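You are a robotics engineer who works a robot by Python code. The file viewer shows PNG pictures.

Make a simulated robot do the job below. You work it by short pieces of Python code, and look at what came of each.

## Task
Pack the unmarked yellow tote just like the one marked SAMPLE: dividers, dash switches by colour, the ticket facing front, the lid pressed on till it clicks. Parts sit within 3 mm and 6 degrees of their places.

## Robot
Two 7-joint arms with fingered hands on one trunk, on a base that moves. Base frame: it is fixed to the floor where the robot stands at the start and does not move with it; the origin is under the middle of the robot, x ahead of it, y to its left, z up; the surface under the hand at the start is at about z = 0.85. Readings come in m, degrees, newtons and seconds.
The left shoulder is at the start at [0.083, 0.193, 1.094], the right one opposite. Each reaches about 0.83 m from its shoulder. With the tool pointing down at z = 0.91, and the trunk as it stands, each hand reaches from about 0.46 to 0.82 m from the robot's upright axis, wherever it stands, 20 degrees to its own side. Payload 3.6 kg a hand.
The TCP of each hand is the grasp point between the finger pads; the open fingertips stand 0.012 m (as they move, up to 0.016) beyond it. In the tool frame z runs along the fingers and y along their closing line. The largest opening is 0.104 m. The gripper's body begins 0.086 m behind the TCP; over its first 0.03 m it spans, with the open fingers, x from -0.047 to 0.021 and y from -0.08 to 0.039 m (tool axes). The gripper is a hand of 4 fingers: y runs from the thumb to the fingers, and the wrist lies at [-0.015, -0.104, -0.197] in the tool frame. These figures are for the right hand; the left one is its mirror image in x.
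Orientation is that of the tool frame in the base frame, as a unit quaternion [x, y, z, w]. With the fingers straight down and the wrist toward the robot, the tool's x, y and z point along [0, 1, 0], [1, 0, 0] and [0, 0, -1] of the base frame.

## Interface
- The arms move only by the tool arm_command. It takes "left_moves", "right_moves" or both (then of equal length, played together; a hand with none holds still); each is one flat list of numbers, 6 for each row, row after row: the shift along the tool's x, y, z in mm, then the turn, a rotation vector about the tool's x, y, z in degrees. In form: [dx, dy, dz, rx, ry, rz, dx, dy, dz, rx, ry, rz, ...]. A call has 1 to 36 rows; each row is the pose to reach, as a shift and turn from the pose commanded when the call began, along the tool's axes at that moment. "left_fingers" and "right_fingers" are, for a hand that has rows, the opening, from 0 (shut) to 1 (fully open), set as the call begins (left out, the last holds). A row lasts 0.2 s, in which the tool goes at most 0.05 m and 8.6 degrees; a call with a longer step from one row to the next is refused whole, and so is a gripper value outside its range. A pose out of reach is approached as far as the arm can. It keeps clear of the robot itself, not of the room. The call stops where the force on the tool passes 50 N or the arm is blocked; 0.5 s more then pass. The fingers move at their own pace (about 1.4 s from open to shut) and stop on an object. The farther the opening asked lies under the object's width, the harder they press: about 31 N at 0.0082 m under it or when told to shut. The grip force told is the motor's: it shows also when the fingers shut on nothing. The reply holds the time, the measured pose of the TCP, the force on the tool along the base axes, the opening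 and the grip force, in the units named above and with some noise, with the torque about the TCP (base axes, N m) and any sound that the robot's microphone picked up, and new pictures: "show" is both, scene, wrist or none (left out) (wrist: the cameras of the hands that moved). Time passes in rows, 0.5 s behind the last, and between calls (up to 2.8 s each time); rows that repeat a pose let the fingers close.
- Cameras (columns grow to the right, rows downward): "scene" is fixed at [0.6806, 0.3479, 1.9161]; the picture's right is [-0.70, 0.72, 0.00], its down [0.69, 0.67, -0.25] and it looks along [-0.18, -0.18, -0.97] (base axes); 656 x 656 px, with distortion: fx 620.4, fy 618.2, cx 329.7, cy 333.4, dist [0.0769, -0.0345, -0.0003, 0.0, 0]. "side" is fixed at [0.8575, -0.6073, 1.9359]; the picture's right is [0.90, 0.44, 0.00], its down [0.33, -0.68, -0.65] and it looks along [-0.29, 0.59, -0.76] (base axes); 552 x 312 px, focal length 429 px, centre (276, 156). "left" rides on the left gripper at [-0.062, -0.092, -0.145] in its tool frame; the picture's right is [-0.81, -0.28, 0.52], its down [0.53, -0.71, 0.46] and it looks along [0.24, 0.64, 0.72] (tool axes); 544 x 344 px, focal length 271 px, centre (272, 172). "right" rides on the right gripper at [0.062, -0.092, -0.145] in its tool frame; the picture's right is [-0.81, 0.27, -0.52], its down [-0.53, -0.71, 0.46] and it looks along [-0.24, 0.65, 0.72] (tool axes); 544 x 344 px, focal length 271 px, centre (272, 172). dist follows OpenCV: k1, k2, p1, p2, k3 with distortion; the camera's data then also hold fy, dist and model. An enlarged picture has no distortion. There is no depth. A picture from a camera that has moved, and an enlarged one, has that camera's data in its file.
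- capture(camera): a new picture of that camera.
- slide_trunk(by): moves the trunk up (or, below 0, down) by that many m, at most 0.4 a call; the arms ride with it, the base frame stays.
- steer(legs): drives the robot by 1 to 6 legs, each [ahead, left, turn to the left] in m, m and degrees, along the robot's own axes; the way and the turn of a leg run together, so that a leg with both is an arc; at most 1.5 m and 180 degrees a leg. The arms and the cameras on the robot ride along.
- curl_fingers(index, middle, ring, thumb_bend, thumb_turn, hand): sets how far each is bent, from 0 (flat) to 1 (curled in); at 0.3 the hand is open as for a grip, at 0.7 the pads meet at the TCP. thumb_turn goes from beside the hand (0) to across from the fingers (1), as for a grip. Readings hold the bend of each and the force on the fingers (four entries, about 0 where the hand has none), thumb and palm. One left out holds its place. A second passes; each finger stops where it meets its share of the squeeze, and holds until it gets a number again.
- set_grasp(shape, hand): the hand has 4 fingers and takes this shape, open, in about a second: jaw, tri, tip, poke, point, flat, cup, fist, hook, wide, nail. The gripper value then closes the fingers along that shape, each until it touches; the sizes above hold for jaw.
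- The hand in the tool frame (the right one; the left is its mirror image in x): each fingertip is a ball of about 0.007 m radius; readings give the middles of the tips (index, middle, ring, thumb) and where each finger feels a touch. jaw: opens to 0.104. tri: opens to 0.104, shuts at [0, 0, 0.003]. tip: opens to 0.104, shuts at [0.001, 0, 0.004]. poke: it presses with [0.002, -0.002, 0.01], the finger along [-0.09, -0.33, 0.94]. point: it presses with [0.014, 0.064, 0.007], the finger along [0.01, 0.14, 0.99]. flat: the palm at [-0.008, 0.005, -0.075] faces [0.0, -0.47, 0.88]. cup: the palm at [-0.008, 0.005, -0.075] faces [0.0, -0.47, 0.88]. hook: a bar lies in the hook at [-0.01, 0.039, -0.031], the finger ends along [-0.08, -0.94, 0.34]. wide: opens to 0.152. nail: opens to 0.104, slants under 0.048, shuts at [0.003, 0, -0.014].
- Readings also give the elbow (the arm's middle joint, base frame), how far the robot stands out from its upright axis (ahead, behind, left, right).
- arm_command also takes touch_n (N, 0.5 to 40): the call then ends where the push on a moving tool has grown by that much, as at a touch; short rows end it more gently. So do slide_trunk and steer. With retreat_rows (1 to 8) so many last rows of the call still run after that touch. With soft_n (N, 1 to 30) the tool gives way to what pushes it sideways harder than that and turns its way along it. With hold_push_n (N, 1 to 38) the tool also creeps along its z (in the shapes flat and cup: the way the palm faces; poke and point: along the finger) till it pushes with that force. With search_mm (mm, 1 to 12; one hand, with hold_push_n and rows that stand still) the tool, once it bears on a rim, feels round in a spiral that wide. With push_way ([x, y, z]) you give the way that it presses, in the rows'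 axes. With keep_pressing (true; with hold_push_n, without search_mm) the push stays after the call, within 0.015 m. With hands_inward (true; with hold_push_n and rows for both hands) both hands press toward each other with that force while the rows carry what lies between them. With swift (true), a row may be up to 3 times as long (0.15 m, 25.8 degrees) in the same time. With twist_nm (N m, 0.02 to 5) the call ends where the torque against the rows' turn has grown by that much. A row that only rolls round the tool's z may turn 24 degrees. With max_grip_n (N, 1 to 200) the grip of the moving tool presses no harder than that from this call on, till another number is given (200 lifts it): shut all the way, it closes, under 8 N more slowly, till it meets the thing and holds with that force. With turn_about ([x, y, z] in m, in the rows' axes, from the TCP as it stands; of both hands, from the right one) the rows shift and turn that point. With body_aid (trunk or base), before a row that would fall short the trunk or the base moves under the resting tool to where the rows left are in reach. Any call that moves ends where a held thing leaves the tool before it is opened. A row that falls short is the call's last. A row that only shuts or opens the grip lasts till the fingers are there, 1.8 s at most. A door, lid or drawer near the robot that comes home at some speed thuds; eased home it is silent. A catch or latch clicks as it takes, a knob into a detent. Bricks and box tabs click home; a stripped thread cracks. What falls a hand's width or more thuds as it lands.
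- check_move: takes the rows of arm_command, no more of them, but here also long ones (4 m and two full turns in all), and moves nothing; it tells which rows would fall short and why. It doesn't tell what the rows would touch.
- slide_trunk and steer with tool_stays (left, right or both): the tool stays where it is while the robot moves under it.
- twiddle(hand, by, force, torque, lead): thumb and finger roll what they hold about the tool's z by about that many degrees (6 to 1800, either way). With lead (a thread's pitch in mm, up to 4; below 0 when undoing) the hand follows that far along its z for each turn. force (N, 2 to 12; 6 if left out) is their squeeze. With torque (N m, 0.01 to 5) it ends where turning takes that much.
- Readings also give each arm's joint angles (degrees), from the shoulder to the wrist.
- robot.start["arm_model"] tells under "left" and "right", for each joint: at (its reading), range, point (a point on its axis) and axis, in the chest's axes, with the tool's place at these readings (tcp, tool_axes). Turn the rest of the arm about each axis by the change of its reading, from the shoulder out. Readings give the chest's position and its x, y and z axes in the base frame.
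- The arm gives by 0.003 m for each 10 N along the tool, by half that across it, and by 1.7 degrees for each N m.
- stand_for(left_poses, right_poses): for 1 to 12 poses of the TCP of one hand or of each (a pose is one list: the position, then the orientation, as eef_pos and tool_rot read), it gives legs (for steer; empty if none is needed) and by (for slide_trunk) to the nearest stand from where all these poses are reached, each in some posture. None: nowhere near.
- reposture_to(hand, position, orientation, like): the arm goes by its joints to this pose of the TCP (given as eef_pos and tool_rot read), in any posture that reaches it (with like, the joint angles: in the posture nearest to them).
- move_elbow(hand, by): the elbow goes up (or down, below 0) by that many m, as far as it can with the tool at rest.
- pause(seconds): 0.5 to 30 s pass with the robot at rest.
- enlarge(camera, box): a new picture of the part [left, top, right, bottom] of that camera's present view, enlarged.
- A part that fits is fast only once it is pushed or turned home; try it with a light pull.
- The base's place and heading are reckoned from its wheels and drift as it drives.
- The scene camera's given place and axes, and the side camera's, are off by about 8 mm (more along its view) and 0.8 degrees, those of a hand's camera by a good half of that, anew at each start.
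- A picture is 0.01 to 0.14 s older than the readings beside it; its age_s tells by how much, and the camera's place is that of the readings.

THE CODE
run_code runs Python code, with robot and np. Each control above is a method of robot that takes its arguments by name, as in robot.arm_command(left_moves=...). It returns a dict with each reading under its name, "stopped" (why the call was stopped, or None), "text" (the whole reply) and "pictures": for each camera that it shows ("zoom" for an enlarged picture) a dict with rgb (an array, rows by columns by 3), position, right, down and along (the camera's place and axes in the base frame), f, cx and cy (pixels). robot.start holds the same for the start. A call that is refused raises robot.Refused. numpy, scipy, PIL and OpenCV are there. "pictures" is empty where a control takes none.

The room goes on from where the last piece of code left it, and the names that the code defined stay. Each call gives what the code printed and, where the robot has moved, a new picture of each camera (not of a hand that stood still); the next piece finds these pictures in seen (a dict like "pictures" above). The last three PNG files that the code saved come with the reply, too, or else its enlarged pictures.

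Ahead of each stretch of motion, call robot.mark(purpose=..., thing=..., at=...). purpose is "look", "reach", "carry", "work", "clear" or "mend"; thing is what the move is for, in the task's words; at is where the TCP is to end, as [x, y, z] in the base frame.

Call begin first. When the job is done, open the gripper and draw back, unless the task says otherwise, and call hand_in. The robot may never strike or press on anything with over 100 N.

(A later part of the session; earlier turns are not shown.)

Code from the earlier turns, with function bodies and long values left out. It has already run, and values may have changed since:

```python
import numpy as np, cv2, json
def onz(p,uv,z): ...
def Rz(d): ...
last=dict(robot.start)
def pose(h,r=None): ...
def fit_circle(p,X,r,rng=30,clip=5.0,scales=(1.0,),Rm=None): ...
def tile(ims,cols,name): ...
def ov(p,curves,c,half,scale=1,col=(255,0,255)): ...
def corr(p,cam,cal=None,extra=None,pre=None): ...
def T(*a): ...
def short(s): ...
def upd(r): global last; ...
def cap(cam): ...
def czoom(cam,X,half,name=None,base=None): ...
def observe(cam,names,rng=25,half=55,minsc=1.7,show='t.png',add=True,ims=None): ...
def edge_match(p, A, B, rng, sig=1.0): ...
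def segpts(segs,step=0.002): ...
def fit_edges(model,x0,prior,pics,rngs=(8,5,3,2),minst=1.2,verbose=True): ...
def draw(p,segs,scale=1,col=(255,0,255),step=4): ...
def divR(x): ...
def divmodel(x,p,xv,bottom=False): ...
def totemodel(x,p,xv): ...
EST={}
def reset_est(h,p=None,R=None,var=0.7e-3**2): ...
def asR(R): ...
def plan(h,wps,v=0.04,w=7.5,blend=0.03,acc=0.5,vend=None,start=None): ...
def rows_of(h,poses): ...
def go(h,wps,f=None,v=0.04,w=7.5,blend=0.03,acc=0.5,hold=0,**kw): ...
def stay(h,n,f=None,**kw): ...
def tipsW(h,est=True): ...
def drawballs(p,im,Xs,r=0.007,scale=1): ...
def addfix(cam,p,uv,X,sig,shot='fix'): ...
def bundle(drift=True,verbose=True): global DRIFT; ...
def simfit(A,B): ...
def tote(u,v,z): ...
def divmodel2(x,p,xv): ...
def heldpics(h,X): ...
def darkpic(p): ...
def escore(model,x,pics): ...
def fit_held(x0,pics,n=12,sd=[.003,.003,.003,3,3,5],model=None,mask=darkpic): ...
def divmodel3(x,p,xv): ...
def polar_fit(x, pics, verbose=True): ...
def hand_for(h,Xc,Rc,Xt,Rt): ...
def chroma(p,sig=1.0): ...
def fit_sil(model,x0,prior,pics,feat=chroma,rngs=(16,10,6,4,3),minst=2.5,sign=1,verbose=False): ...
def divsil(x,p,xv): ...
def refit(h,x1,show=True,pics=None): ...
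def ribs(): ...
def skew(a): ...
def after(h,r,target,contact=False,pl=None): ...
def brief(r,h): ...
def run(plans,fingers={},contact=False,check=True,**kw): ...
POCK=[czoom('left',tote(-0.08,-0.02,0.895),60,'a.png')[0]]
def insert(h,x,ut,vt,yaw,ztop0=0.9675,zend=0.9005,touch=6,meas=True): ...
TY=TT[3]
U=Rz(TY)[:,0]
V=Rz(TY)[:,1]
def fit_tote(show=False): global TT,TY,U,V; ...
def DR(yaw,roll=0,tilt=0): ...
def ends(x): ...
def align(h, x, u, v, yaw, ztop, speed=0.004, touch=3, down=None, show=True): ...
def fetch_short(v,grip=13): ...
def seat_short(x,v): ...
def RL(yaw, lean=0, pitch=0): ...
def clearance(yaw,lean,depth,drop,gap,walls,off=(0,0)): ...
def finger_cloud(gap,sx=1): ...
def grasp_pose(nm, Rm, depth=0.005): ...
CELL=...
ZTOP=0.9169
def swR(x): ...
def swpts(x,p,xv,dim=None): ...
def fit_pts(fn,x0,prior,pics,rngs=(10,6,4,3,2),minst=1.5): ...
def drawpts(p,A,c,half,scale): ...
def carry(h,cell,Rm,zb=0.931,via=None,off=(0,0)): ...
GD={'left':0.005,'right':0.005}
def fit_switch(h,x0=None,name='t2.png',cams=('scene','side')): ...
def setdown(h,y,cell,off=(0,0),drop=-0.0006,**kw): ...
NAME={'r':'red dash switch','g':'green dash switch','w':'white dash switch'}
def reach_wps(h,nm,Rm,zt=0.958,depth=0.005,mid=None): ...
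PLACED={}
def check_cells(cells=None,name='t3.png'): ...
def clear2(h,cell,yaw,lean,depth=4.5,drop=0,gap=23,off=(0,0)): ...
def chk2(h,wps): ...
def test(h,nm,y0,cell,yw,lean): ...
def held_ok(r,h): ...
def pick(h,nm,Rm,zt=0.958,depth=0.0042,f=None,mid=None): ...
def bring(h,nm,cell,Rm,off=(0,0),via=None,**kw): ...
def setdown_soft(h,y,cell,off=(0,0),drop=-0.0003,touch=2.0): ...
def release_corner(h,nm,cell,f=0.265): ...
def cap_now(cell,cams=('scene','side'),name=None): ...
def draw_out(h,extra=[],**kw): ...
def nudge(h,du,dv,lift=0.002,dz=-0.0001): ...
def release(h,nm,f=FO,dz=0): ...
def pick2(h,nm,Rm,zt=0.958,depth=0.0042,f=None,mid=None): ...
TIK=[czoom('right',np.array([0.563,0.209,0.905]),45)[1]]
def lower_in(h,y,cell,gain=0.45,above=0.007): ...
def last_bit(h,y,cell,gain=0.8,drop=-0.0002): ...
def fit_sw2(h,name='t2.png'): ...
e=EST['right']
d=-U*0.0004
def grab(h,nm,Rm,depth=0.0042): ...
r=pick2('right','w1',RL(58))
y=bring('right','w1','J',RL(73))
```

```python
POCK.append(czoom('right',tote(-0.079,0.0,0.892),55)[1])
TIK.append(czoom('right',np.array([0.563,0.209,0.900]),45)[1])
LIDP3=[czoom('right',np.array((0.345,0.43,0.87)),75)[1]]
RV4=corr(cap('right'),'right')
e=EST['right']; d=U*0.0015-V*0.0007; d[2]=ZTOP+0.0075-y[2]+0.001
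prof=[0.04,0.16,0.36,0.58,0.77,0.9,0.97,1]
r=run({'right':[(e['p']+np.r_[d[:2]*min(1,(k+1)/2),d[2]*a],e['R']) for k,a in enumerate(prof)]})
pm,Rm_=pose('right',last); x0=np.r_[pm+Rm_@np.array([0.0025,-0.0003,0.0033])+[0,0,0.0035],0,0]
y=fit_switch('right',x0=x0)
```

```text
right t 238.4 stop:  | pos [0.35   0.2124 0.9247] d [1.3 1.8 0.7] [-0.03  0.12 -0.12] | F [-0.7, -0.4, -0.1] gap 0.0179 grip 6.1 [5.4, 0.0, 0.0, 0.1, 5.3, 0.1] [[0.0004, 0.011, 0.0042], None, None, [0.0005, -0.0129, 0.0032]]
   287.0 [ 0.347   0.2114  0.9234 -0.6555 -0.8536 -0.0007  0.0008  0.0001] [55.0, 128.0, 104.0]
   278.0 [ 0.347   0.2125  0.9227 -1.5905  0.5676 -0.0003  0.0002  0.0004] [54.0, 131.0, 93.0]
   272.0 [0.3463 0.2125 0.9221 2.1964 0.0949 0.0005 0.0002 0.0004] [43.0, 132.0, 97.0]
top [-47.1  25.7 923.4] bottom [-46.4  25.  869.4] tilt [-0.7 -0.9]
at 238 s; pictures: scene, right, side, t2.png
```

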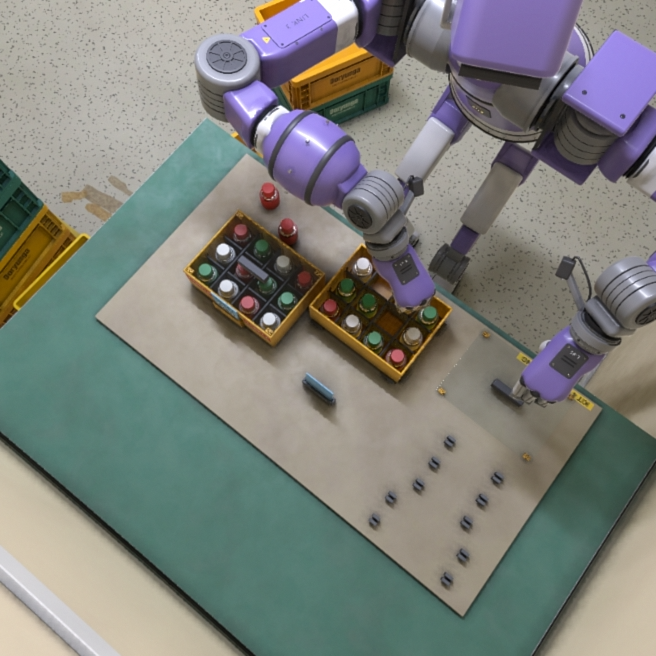

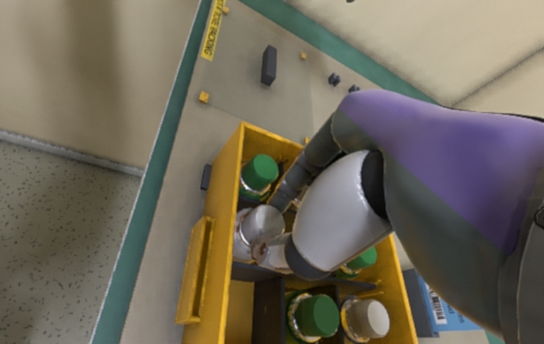

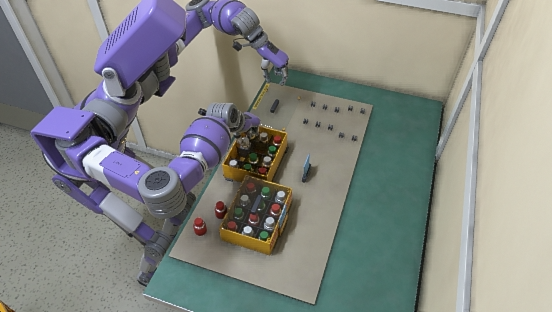

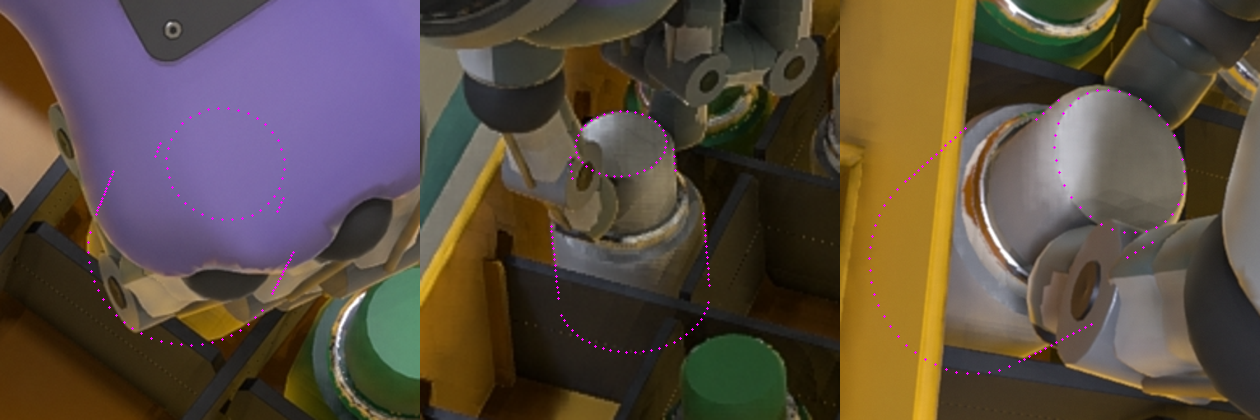

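```python
POCK.append(czoom('right',tote(-0.079,0.0,0.892),65)[1])
RV5=corr(cap('right'),'right')
e=EST['right']; d=-U*0.0008-V*0.0015; d[2]=ZTOP-0.0008-y[2]
r=run({'right':[(e['p']+np.r_[d[:2]*min(1,(k+1)/2),d[2]*a],e['R']) for k,a in enumerate([0.3,0.6,0.85,1,1])]},contact=True)
pm,Rm_=pose('right',last); x0=np.r_[pm+Rm_@np.array([0.0025,-0.0003,0.0033])+[0,0,0.003],0,0]
y=fit_switch('right',x0=x0)
cap_now('J',cams=('side','right'),name='t1.png')
```

```text
right t 239.5 stop:  | pos [0.35   0.2086 0.9172] d [ 1.9 -0.5  0.5] [-0.02  0.24 -0.12] | F [-0.5, -0.8, -1.2] gap 0.0179 grip 5.9 [5.2, 0.1, 0.0, 0.0, 5.3, 0.1] [[0.0011, 0.0111, 0.004], None, None, [0.0011, -0.0116, 0.0028]]
   258.0 [ 0.3474  0.2097  0.9157  1.6749  0.615  -0.0001  0.0003  0.0001] [42.0, 113.0, 103.0]
   256.0 [ 0.3479  0.2092  0.9166 -0.8296  0.1314 -0.0012  0.0004  0.0002] [46.0, 117.0, 93.0]
   254.0 [ 0.3474  0.2104  0.9152 -1.5566  4.0296  0.0006  0.0003  0.0002] [54.0, 110.0, 90.0]
top [-46.9  24.  915.7] bottom [-47.3  25.6 861.7] tilt [1.7 0.6]
J [('side', array([ 1.6, -0.4]), 1.8), ('right', array([ 0.4, -0.3]), 2.1)]
at 240 s; pictures: scene, right, side, t2.png, t1.png
```

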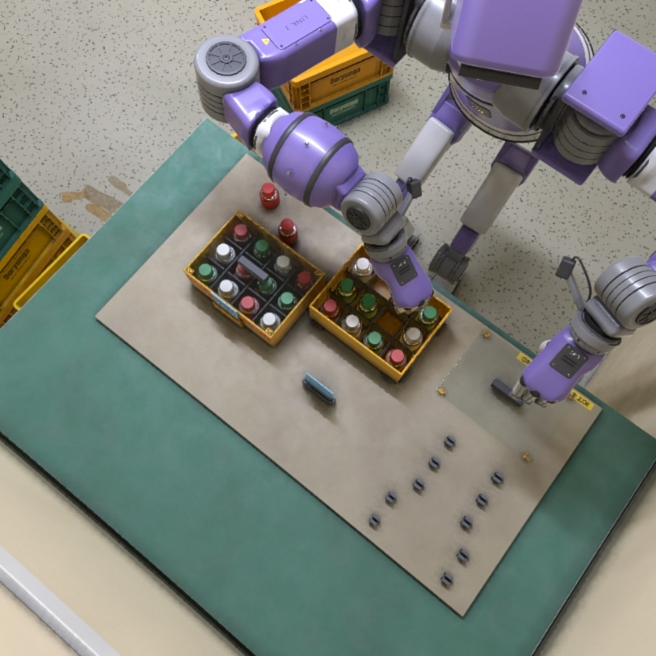

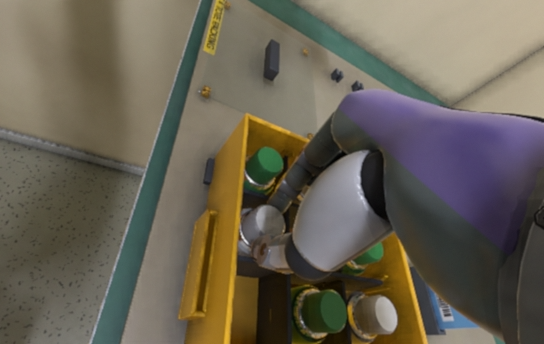

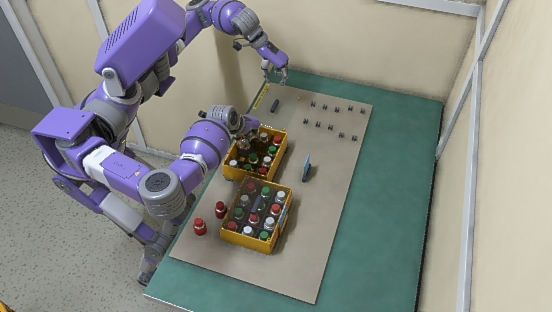

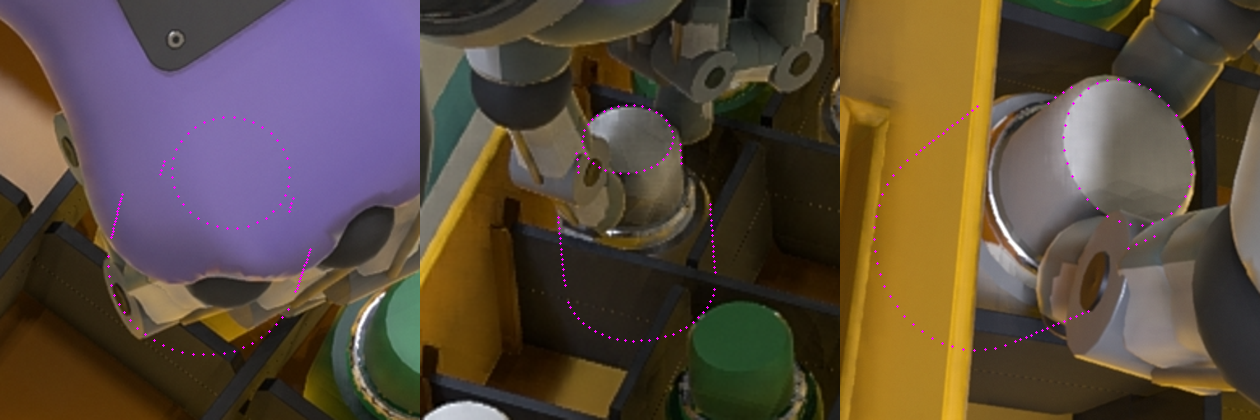

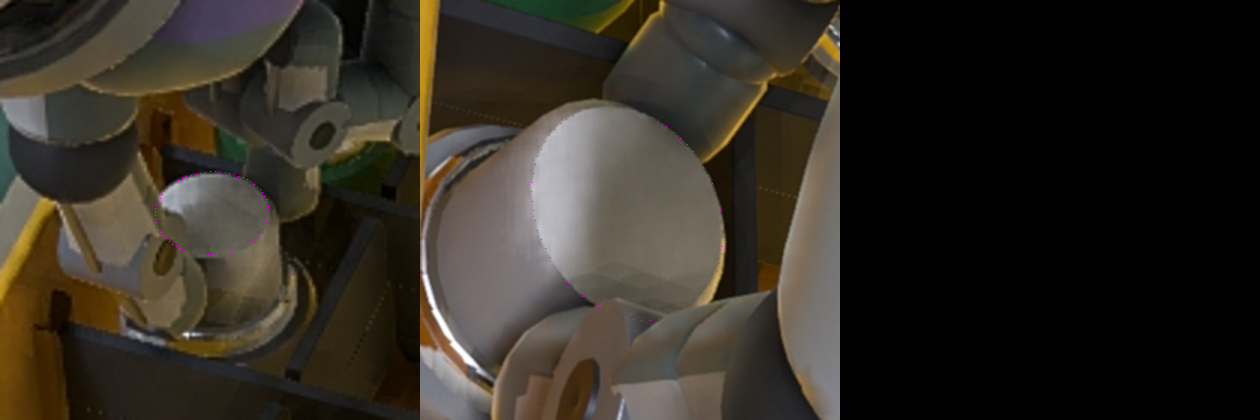

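```python
r=release('right','w1',f=0.277); PLACED['J']='w1'
o=cap_now('J',cams=('side','right'),name='t1.png')
assert max(r['right_finger forces'])<1.0 and np.linalg.norm(o[0][1])<2.3
r=pick2('right','r2',RL(48))
check_cells(['J','E','G'],'t3.png')
y=bring('right','r2','B',RL(45))
```

```text
right t 241.0 stop:  | pos [0.35   0.2087 0.9172] d [ 1.9 -0.4  0.5] [-0.02  0.24 -0.12] | F [0.08, 0.17, 0.15] gap 0.0274 grip 0.1 [0.1, 0.0, 0.1, 0.0, 0.0, 0.0] 
J [('side', array([ 1.6, -0.6]), 2.3), ('right', array([ 0.5, -0.2]), 2.5)]
right t 244.1 stop:  | pos [ 0.4013 -0.0379  0.9127] d [ 0.9 -1.5  0.6] [0.16 0.07 0.08] | F [0.1, -0.7, 0.1] gap 0.0275 grip 0.1 [0.0, 0.0, 0.1, 0.0, 0.1, 0.1] 
right t 245.2 stop:  | pos [ 0.4013 -0.0378  0.9127] d [ 0.9 -1.4  0.6] [0.16 0.07 0.08] | F [0.01, 0.14, 0.26] gap 0.0184 grip 6.0 [5.7, 0.0, 0.0, 0.0, 6.1, 0.0] [[0.0004, 0.0116, 0.0033], None, None, [0.0005, -0.012, 0.0037]]
J w1 | scene d(u,v)=(1.4,-1.7) r1.03 sc3.2 | side d(u,v)=(1.6,-1.2) r1.02 sc3.4
E g1 | scene d(u,v)=(0.8,-1.3) r1.00 sc2.9 | side d(u,v)=(0.6,-1.2) r1.01 sc2.5
G g2 | scene d(u,v)=(-0.2,-1.3) r1.00 sc3.1 | side d(u,v)=(-0.3,-1.4) r1.03 sc2.7
!! off target by [-0.0047 -0.001   0.0012] [-0.0374 -0.1083  0.1378]
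right t 247.9 stop:  | pos [0.3894 0.2147 0.9853] d [-0.2 -0.   0. ] [-0.02 -0.04  0.05] | F [-0.4, -0.4, 0.0] gap 0.0175 grip 6.2 [5.6, 0.0, 0.0, 0.0, 5.7, 0.0] [[-0.0002, 0.0109, 0.004], None, None, [0.0, -0.0122, 0.0027]]
[[-0.0003, 0.0166, 0.0037], [-0.009, -0.0019, -0.0589], [-0.0242, -0.0046, -0.0662], [-0.0005, -0.0185, 0.0032]]
   406.0 [ 0.3895  0.2168  0.9858 -1.7809  0.2547 -0.0009  0.0006  0.0004] [58.0, 185.0, 163.0]
   403.0 [ 0.3896  0.2165  0.9859 -1.5854  0.3277 -0.001   0.0006  0.0004] [58.0, 184.0, 161.0]
   341.0 [ 0.39    0.2158  0.9864 -1.0847  0.6642 -0.0009  0.0009 -0.0004] [45.0, 184.0, 112.0]
top [ -4.3  25.9 985.8] bottom [ -4.7  24.2 931.8] tilt [-1.8  0.3]
at 248 s; pictures: scene, right, side, t1.png, t3.png, t2.png
```

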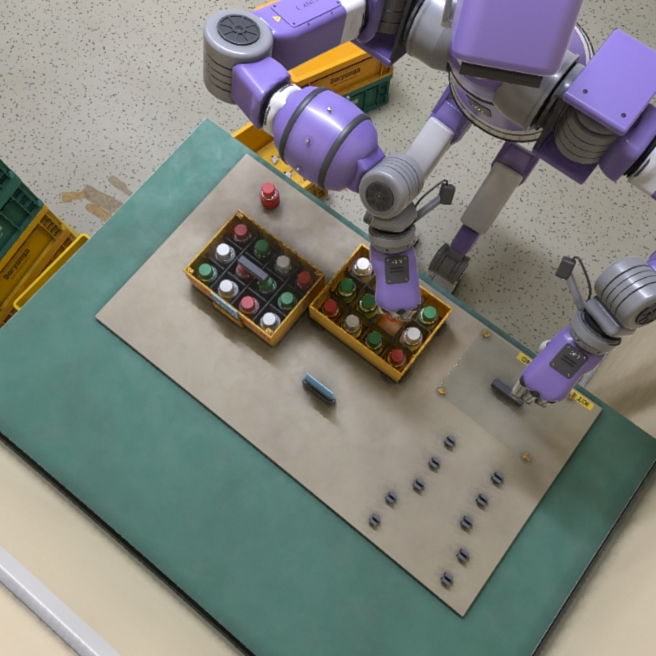

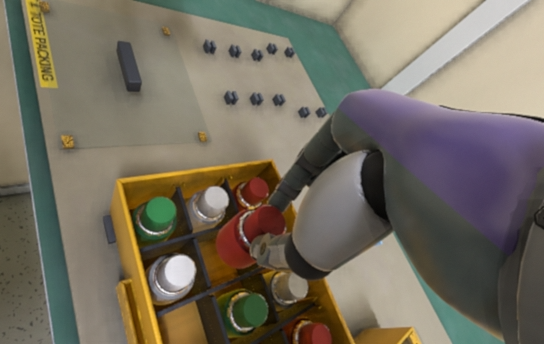

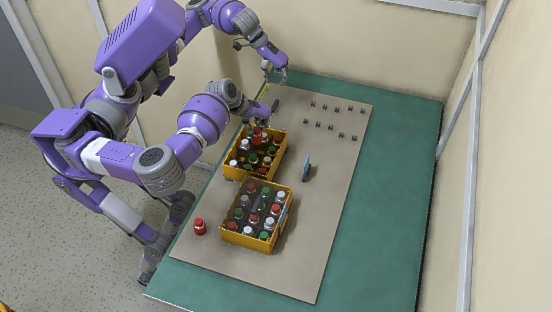

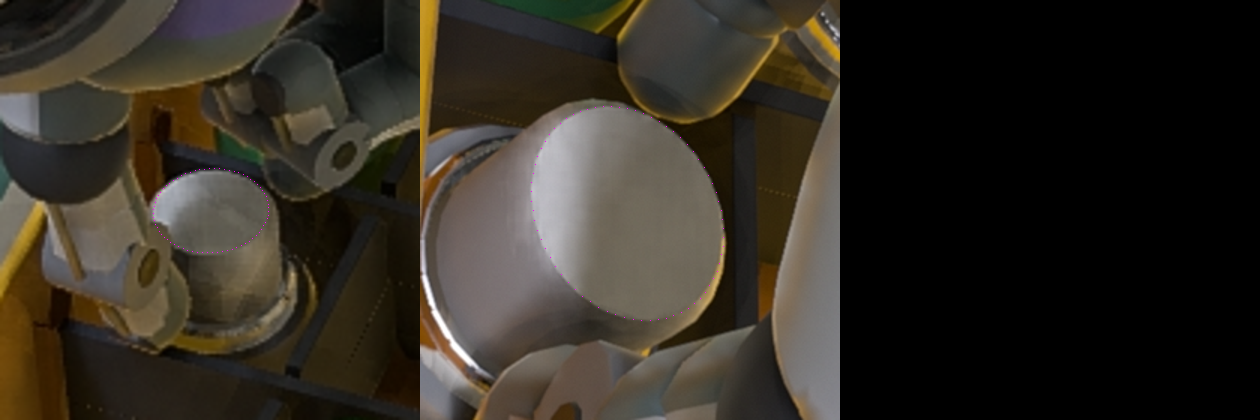

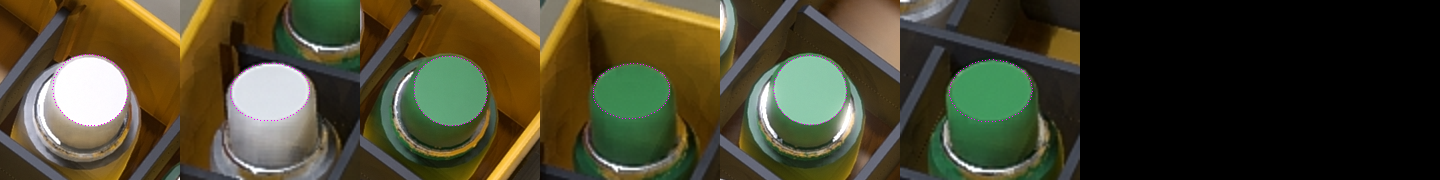

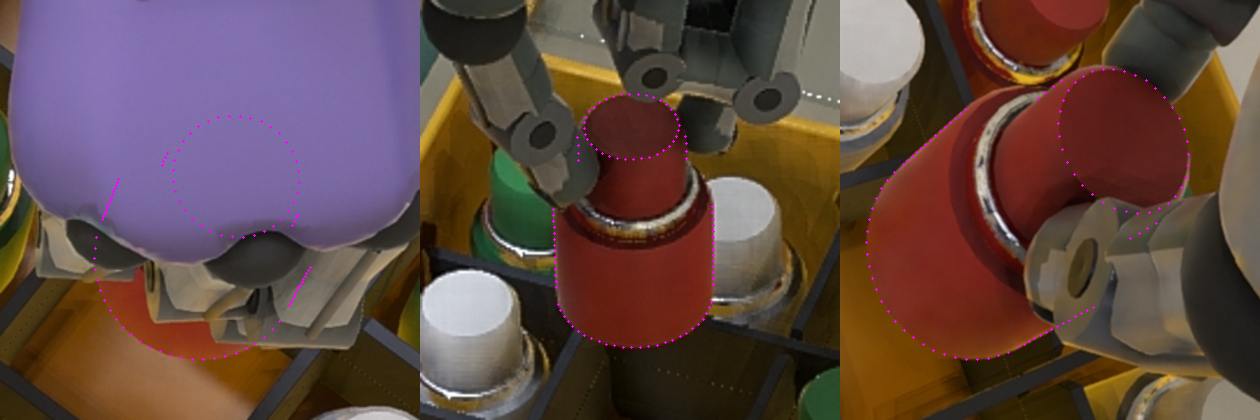

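```python
LIDP3+= [czoom('right',np.array((0.345,0.43,0.87)),115)[1]]
RV6=corr(cap('right'),'right')
e=EST['right']; e['p']=e['p']+np.array([0.0035,0.0007,-0.0008]); e['P'][:3,:3]+=np.eye(3)*0.0015**2
d=U*0.0014-V*0.0012; d[2]=ZTOP+0.008-y[2]+0.001
prof=[0.04,0.14,0.32,0.55,0.76,0.9,0.97,1]
r=run({'right':[(e['p']+np.r_[d[:2]*min(1,(k+1)/2),d[2]*a],e['R']) for k,a in enumerate(prof)]})
pm,Rm_=pose('right',last); x0=np.r_[pm+Rm_@np.array([0.0012,0.0005,0.0033])+[0,0,0.0038],0,0]
y=fit_switch('right',x0=x0)
```

```text
right t 249.8 stop:  | pos [0.396  0.2144 0.9223] d [ 0.2 -0.  -0.4] [-0.01 -0.02  0.03] | F [-0.1, -0.2, -0.1] gap 0.0175 grip 6.1 [5.6, 0.1, 0.0, 0.0, 5.6, 0.0] [[-0.0004, 0.0105, 0.0041], None, None, [0.0007, -0.0125, 0.0034]]
   262.0 [ 0.3944  0.2157  0.9236 -1.9575  0.5096 -0.0011  0.0004  0.0002] [42.0, 99.0, 121.0]
   253.0 [ 0.3941  0.2164  0.9229 -2.2147  0.8441 -0.0004 -0.      0.0004] [40.0, 89.0, 124.0]
   235.0 [ 0.3942  0.2155  0.9237 -6.8391  3.6988 -0.0005  0.0009  0.0003] [67.0, 80.0, 88.0]
top [  0.5  24.2 923.6] bottom [ -0.2  22.4 869.6] tilt [-2.   0.5]
at 250 s; pictures: scene, right, side, t2.png
```

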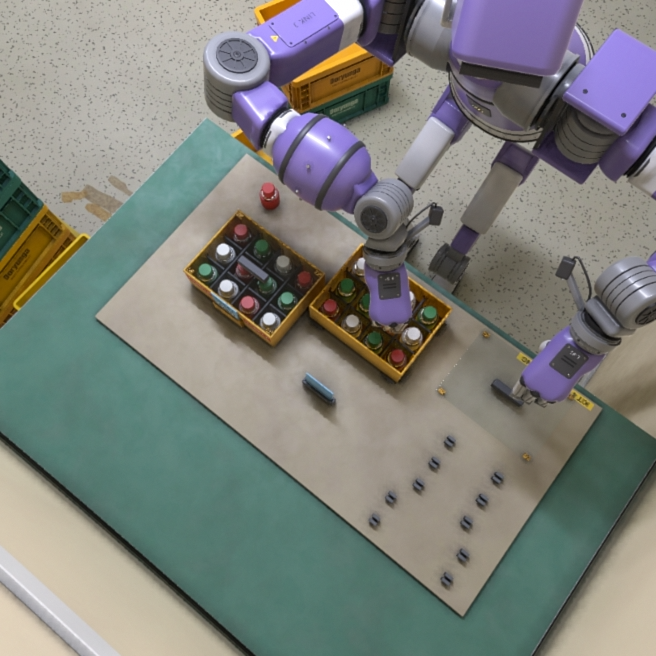

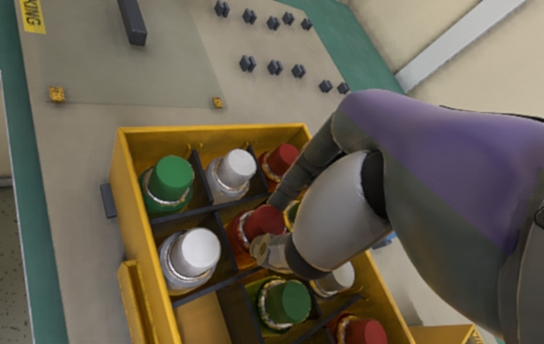

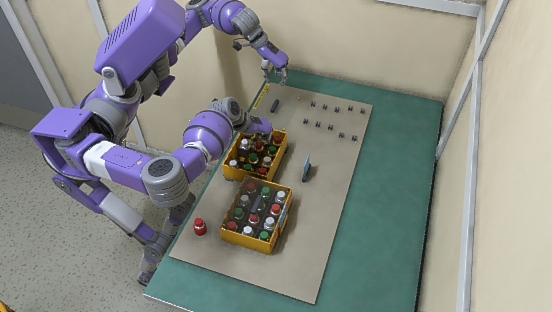

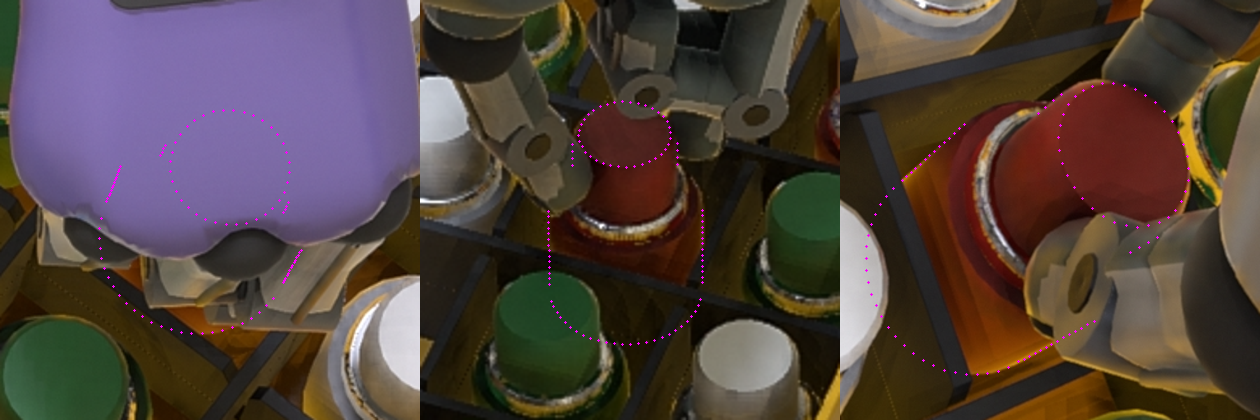

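```python
e=EST['right']; d=V*0.0015; d[2]=ZTOP-0.0002-y[2]
r=run({'right':[(e['p']+np.r_[d[:2]*min(1,(k+1)/2),d[2]*a],e['R']) for k,a in enumerate([0.3,0.6,0.85,1,1])]},contact=True)
pm,Rm_=pose('right',last); x0=np.r_[pm+Rm_@np.array([0.0012,0.0005,0.0033])+[0,0,0.0038],-1.5,0]
y=fit_switch('right',x0=x0)
cap_now('B',cams=('side','right'),name='t1.png')
```

```text
right t 250.9 stop:  | pos [0.3967 0.2171 0.9173] d [1.1 1.2 1.5] [-0.01 -0.02  0.03] | F [-0.3, -0.2, -0.3] gap 0.0175 grip 5.6 [5.5, 0.0, 0.0, 0.0, 5.6, 0.0] [[0.0006, 0.0109, 0.0042], None, None, [-0.0001, -0.0118, 0.0026]]
   242.0 [ 0.3947  0.2185  0.9168 -2.9321  2.411  -0.0004  0.0003  0.    ] [45.0, 95.0, 102.0]
   217.0 [ 0.3955  0.218   0.9179  1.1422 -3.954  -0.0006  0.0009  0.0004] [33.0, 90.0, 94.0]
   212.0 [ 0.3946  0.2191  0.9164 -9.3247  4.5076  0.      0.0002  0.0006] [53.0, 84.0, 75.0]
top [  1.1  26.9 916.8] bottom [ -1.5  24.5 863. ] tilt [-2.9  2.4]
B [('side', array([0.8, 2.4]), 1.0), ('right', array([0.3, 3. ]), 1.3)]
at 251 s; pictures: scene, right, side, t2.png, t1.png
```

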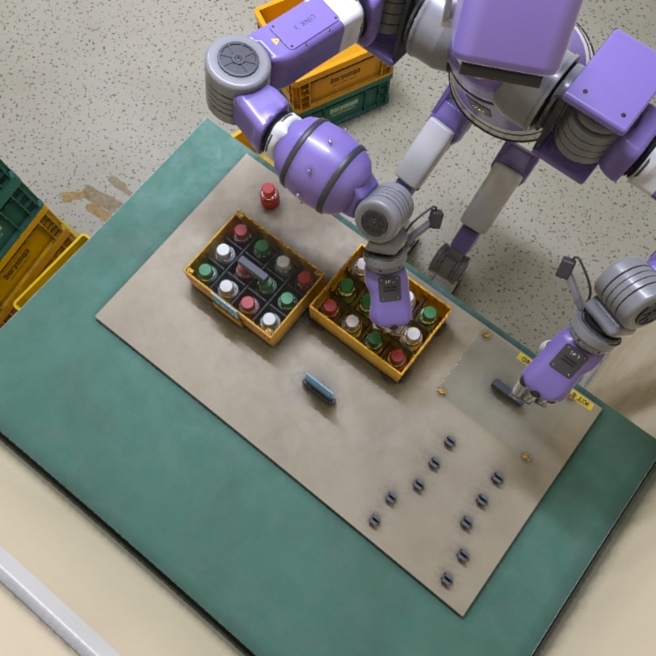

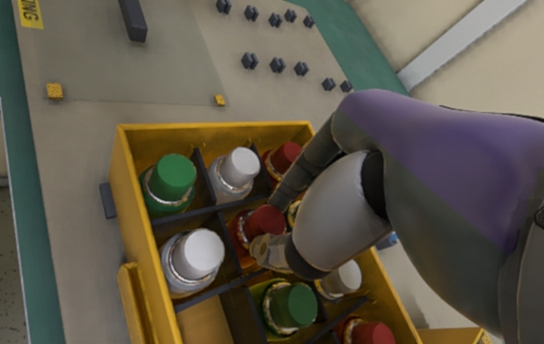

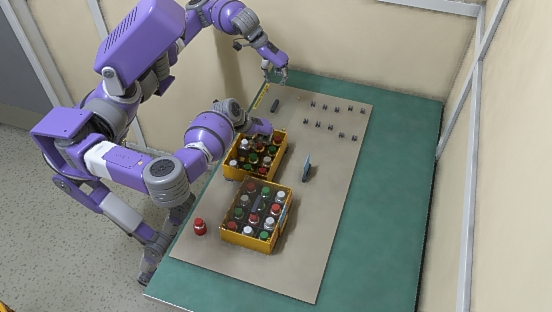

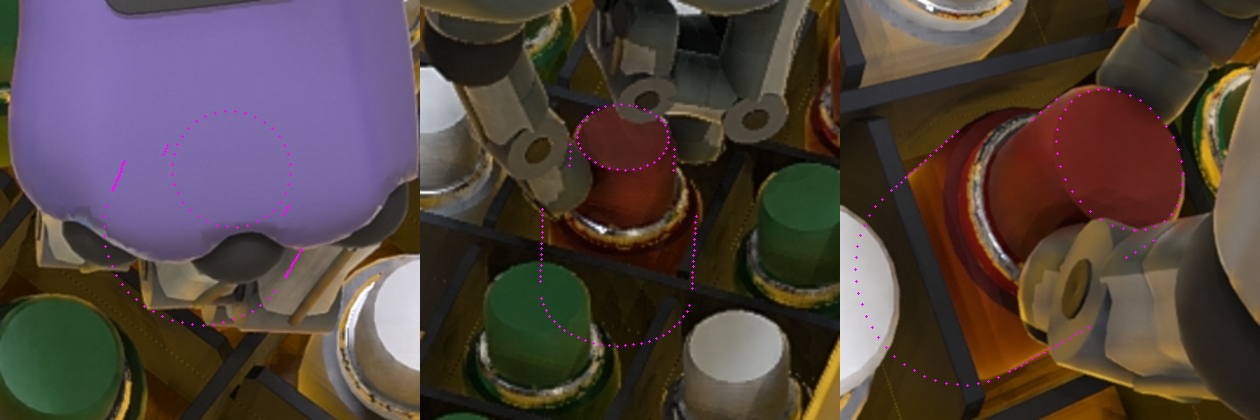

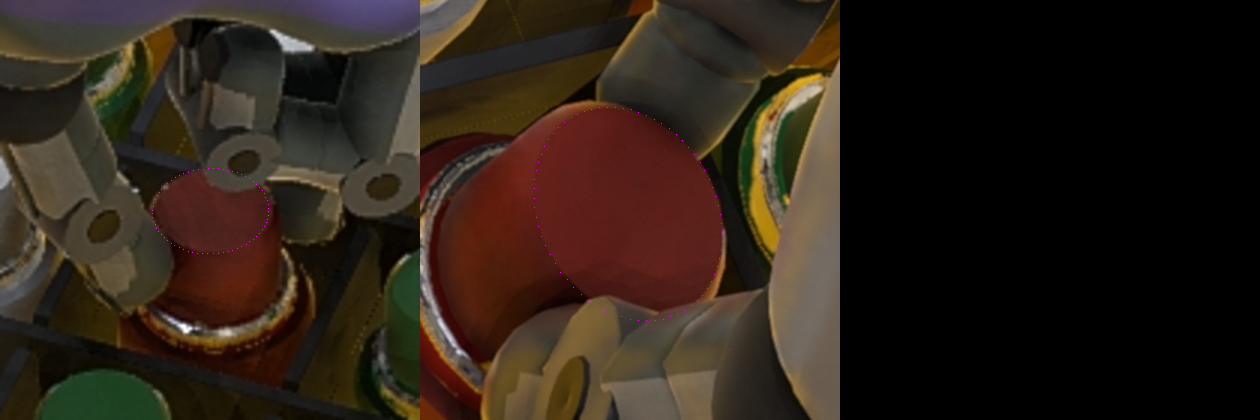

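```python
r=release('right','r2',f=0.29); PLACED['B']='r2'
o=cap_now('B',cams=('side','right'),name='t1.png')
```

```text
right t 252.4 stop:  | pos [0.3967 0.2172 0.9176] d [1.1 1.3 1.8] [-0.01 -0.02  0.03] | F [0.01, -0.18, -0.01] gap 0.0289 grip 0.1 [0.0, 0.0, 0.1, 0.1, 0.1, 0.0] 
B [('side', array([-6.8,  2.7]), 1.1), ('right', array([0.1, 2.8]), 1.8)]
at 252 s; pictures: scene, right, side, t1.png
```

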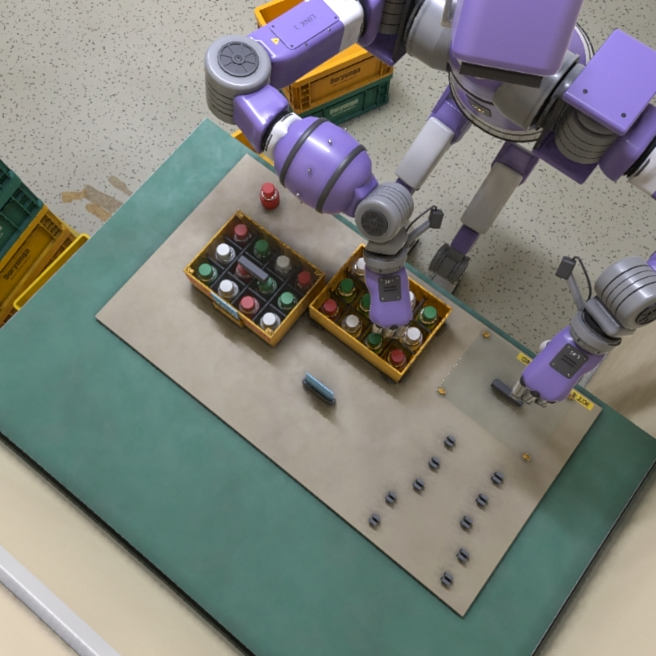

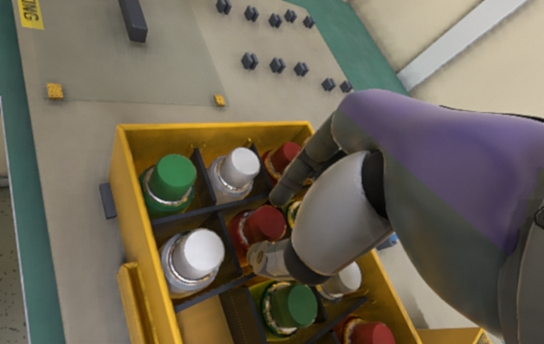

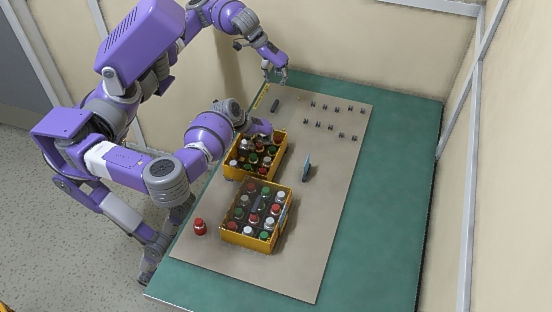

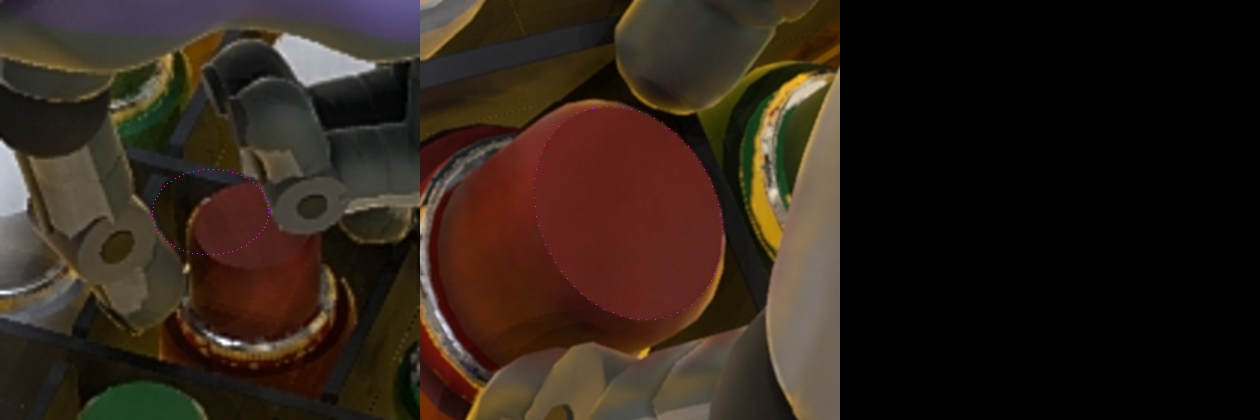

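```python
def meas(cell,cam,half,rng,guess=(0,0),ims=None):
    X0=tote(*CELL[cell],ZTOP); X=X0+(U*guess[0]+V*guess[1])/1000
    p=czoom(cam,X,half)[1]; uv,s,sc,cu=fit_circle(p,X,0.0105,rng=rng)
    d=Rz(-TY)@(onz(p,uv,ZTOP)-X0)*1000
    if ims is not None: ims.append(ov(p,[cu],uv,{'scene':140,'side':70}.get(cam,140),{'scene':1.5,'side':3}.get(cam,1.5)))
    return d[:2].round(1),round(float(s),2),round(float(sc),1)
ims=[]
for c,g in [('B',(0.3,2.5)),('J',(1.5,-1.4)),('K',(0.3,-1.2)),('G',(-0.3,-1.3)),('E',(0.7,-1.3))]:
    print(c,g,meas(c,'right',60,14,g,ims))
print('B side',meas('B','side',46,4,(0.5,2),ims))
tile(ims,3,'t1.png')
```

```text
B (0.3, 2.5) (array([0.1, 2.7]), 1.0, 1.8)
J (1.5, -1.4) (array([-0. , -0.5]), 1.01, 2.7)
K (0.3, -1.2) (array([-0.8,  0. ]), 1.01, 2.9)
G (-0.3, -1.3) (array([-1.5, -0.7]), 1.01, 2.2)
E (0.7, -1.3) (array([-1. , -0.3]), 1.01, 2.1)
B side (array([-0.1,  1.2]), 0.97, 1.0)
at 252 s; pictures: t1.png
```

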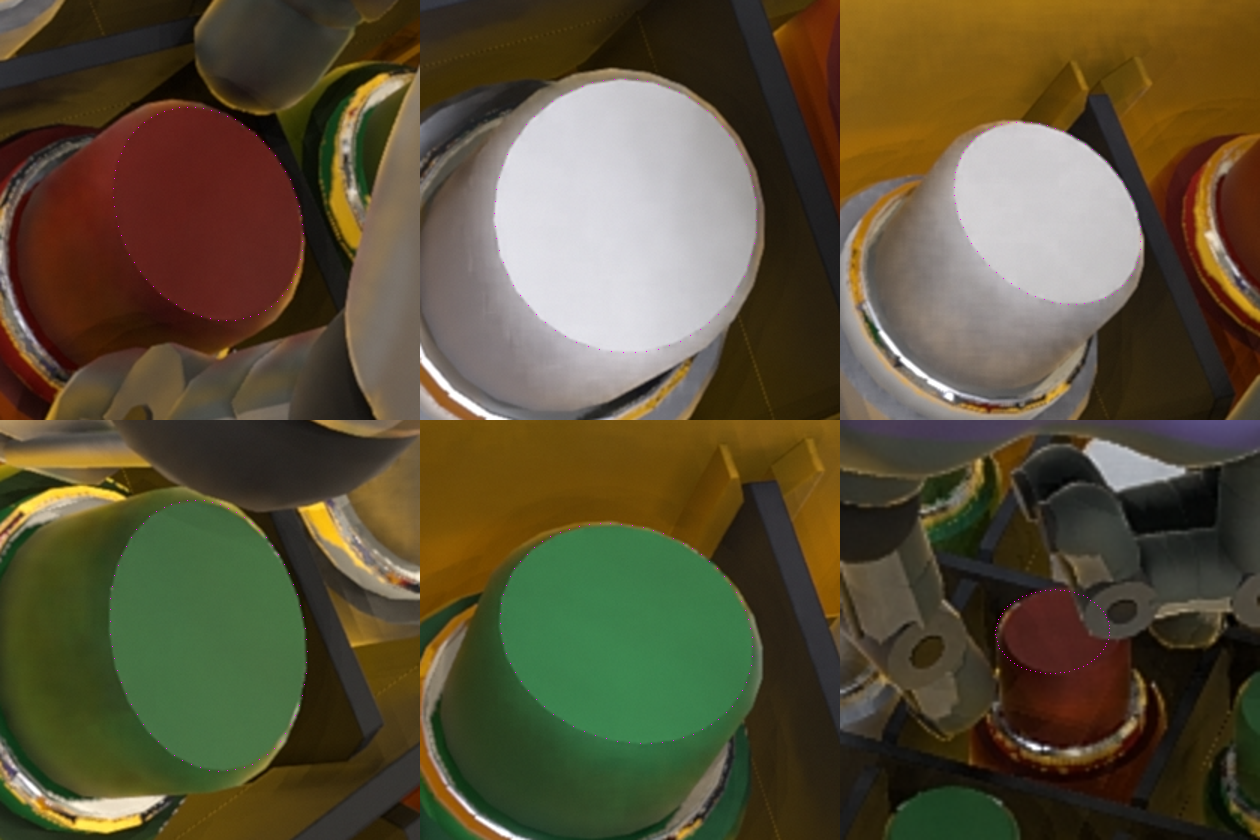

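```python
robot.mark(purpose='mend',thing=NAME['r'],at=list(tote(*CELL['B'],0.916)))
r=stay('right',1,f=0,max_grip_n=6,contact=True); assert held_ok(r,'right')
e=EST['right']; p0=e['p'].copy(); d=(-U*0.9-V*1.2)/1000
r=run({'right':[(p0+d*a+[0,0,z],e['R']) for a,z in[(0.4,0.0015),(1,0.0015),(1,-0.0004),(1,-0.0004)]]},contact=True)
ims=[]
for c,g in [('B',(0,1)),('J',(1.5,-1.4)),('K',(0.3,-1.2)),('G',(-0.3,-1.3))]:
    print(c,g,meas(c,'right',60,20,g,ims))
tile(ims,4,'t1.png')
```

```text
right t 253.5 stop:  | pos [0.3967 0.2172 0.9174] d [1.1 1.3 1.6] [-0.01 -0.02  0.03] | F [-0.02, 0.08, 0.29] gap 0.0174 grip 6.0 [6.9, 0.0, 0.0, 0.0, 7.0, 0.1] [[0.0001, 0.0111, 0.0042], None, None, [0.0007, -0.0129, 0.0028]]
right t 254.5 stop:  | pos [0.3939 0.2142 0.918 ] d [-0.9 -0.4  2.6] [-0.01 -0.02  0.03] | F [-0.1, 0.2, -0.1] gap 0.0174 grip 5.8 [6.5, 0.0, 0.0, 0.0, 6.5, 0.0] [[0.0005, 0.0099, 0.0043], None, None, [0.0003, -0.0134, 0.0032]]
B (0, 1) (array([-2.4,  1.1]), 1.0, 1.3)
J (1.5, -1.4) (array([ 0.6, -0.6]), 0.99, 2.5)
K (0.3, -1.2) (array([-0.6, -0.4]), 1.0, 3.0)
G (-0.3, -1.3) (array([-1.3, -0.4]), 1.0, 2.3)
at 255 s; pictures: scene, right, side, t1.png
```

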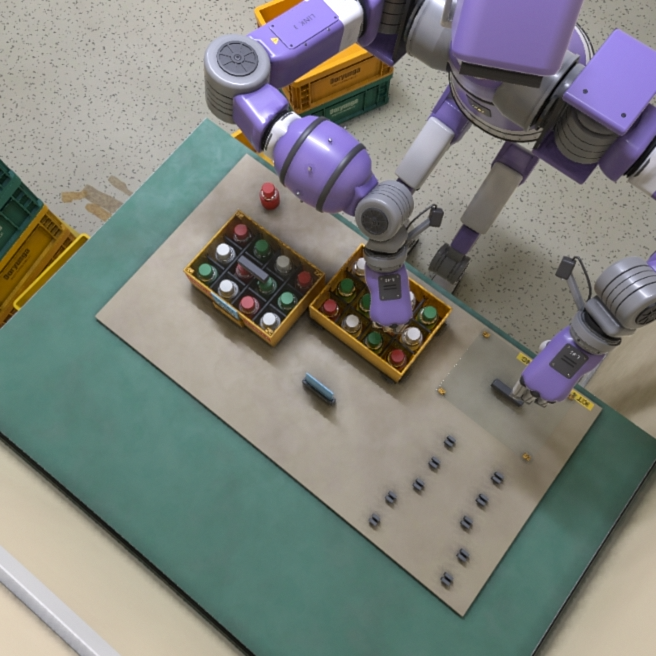

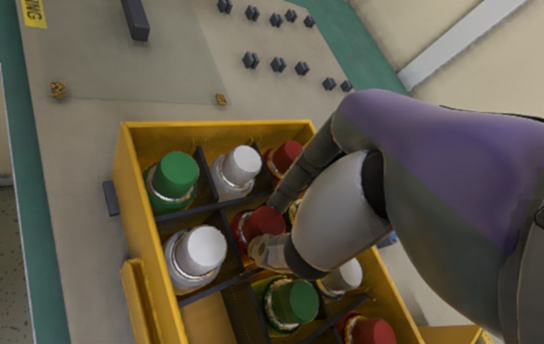

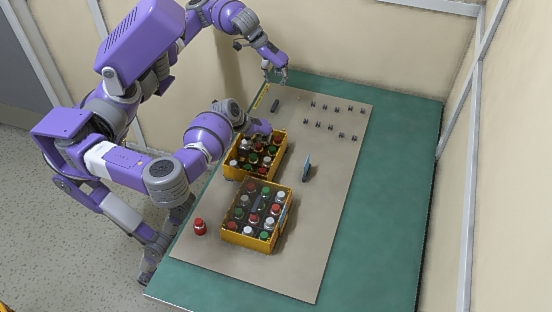

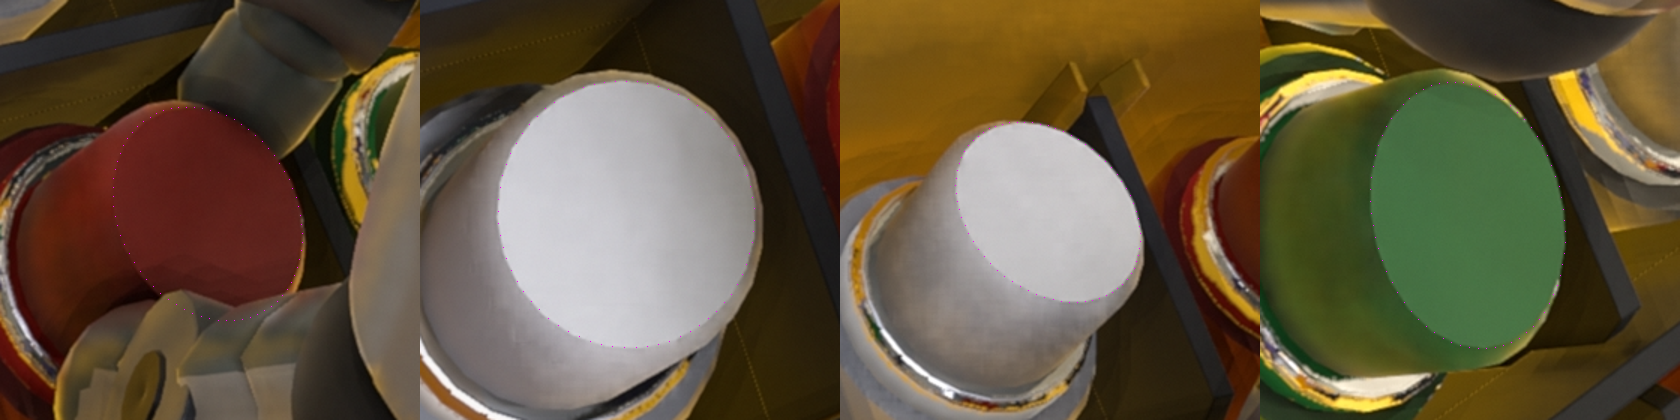

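```python
r=release('right','r2',f=0.29)
ims=[]
for c,g in [('B',(-1,1)),('J',(1.5,-1.4)),('K',(0.3,-1.2)),('G',(-0.3,-1.3))]:
    print(c,g,meas(c,'right',60,20,g,ims))
tile(ims,4,'t1.png')
```

```text
right t 256.0 stop:  | pos [0.3939 0.2142 0.918 ] d [-0.9 -0.4  2.6] [-0.01 -0.02  0.03] | F [0.15, -0.01, 0.05] gap 0.0288 grip 0.0 [0.0, 0.0, 0.1, 0.1, 0.0, 0.0] 
B (-1, 1) (array([-2.5,  0.6]), 1.0, 1.7)
J (1.5, -1.4) (array([ 0.5, -0.6]), 0.99, 2.6)
K (0.3, -1.2) (array([-0.7, -0.5]), 1.0, 3.0)
G (-0.3, -1.3) (array([-1.3, -0.5]), 1.0, 1.8)
at 256 s; pictures: scene, right, side, t1.png
```

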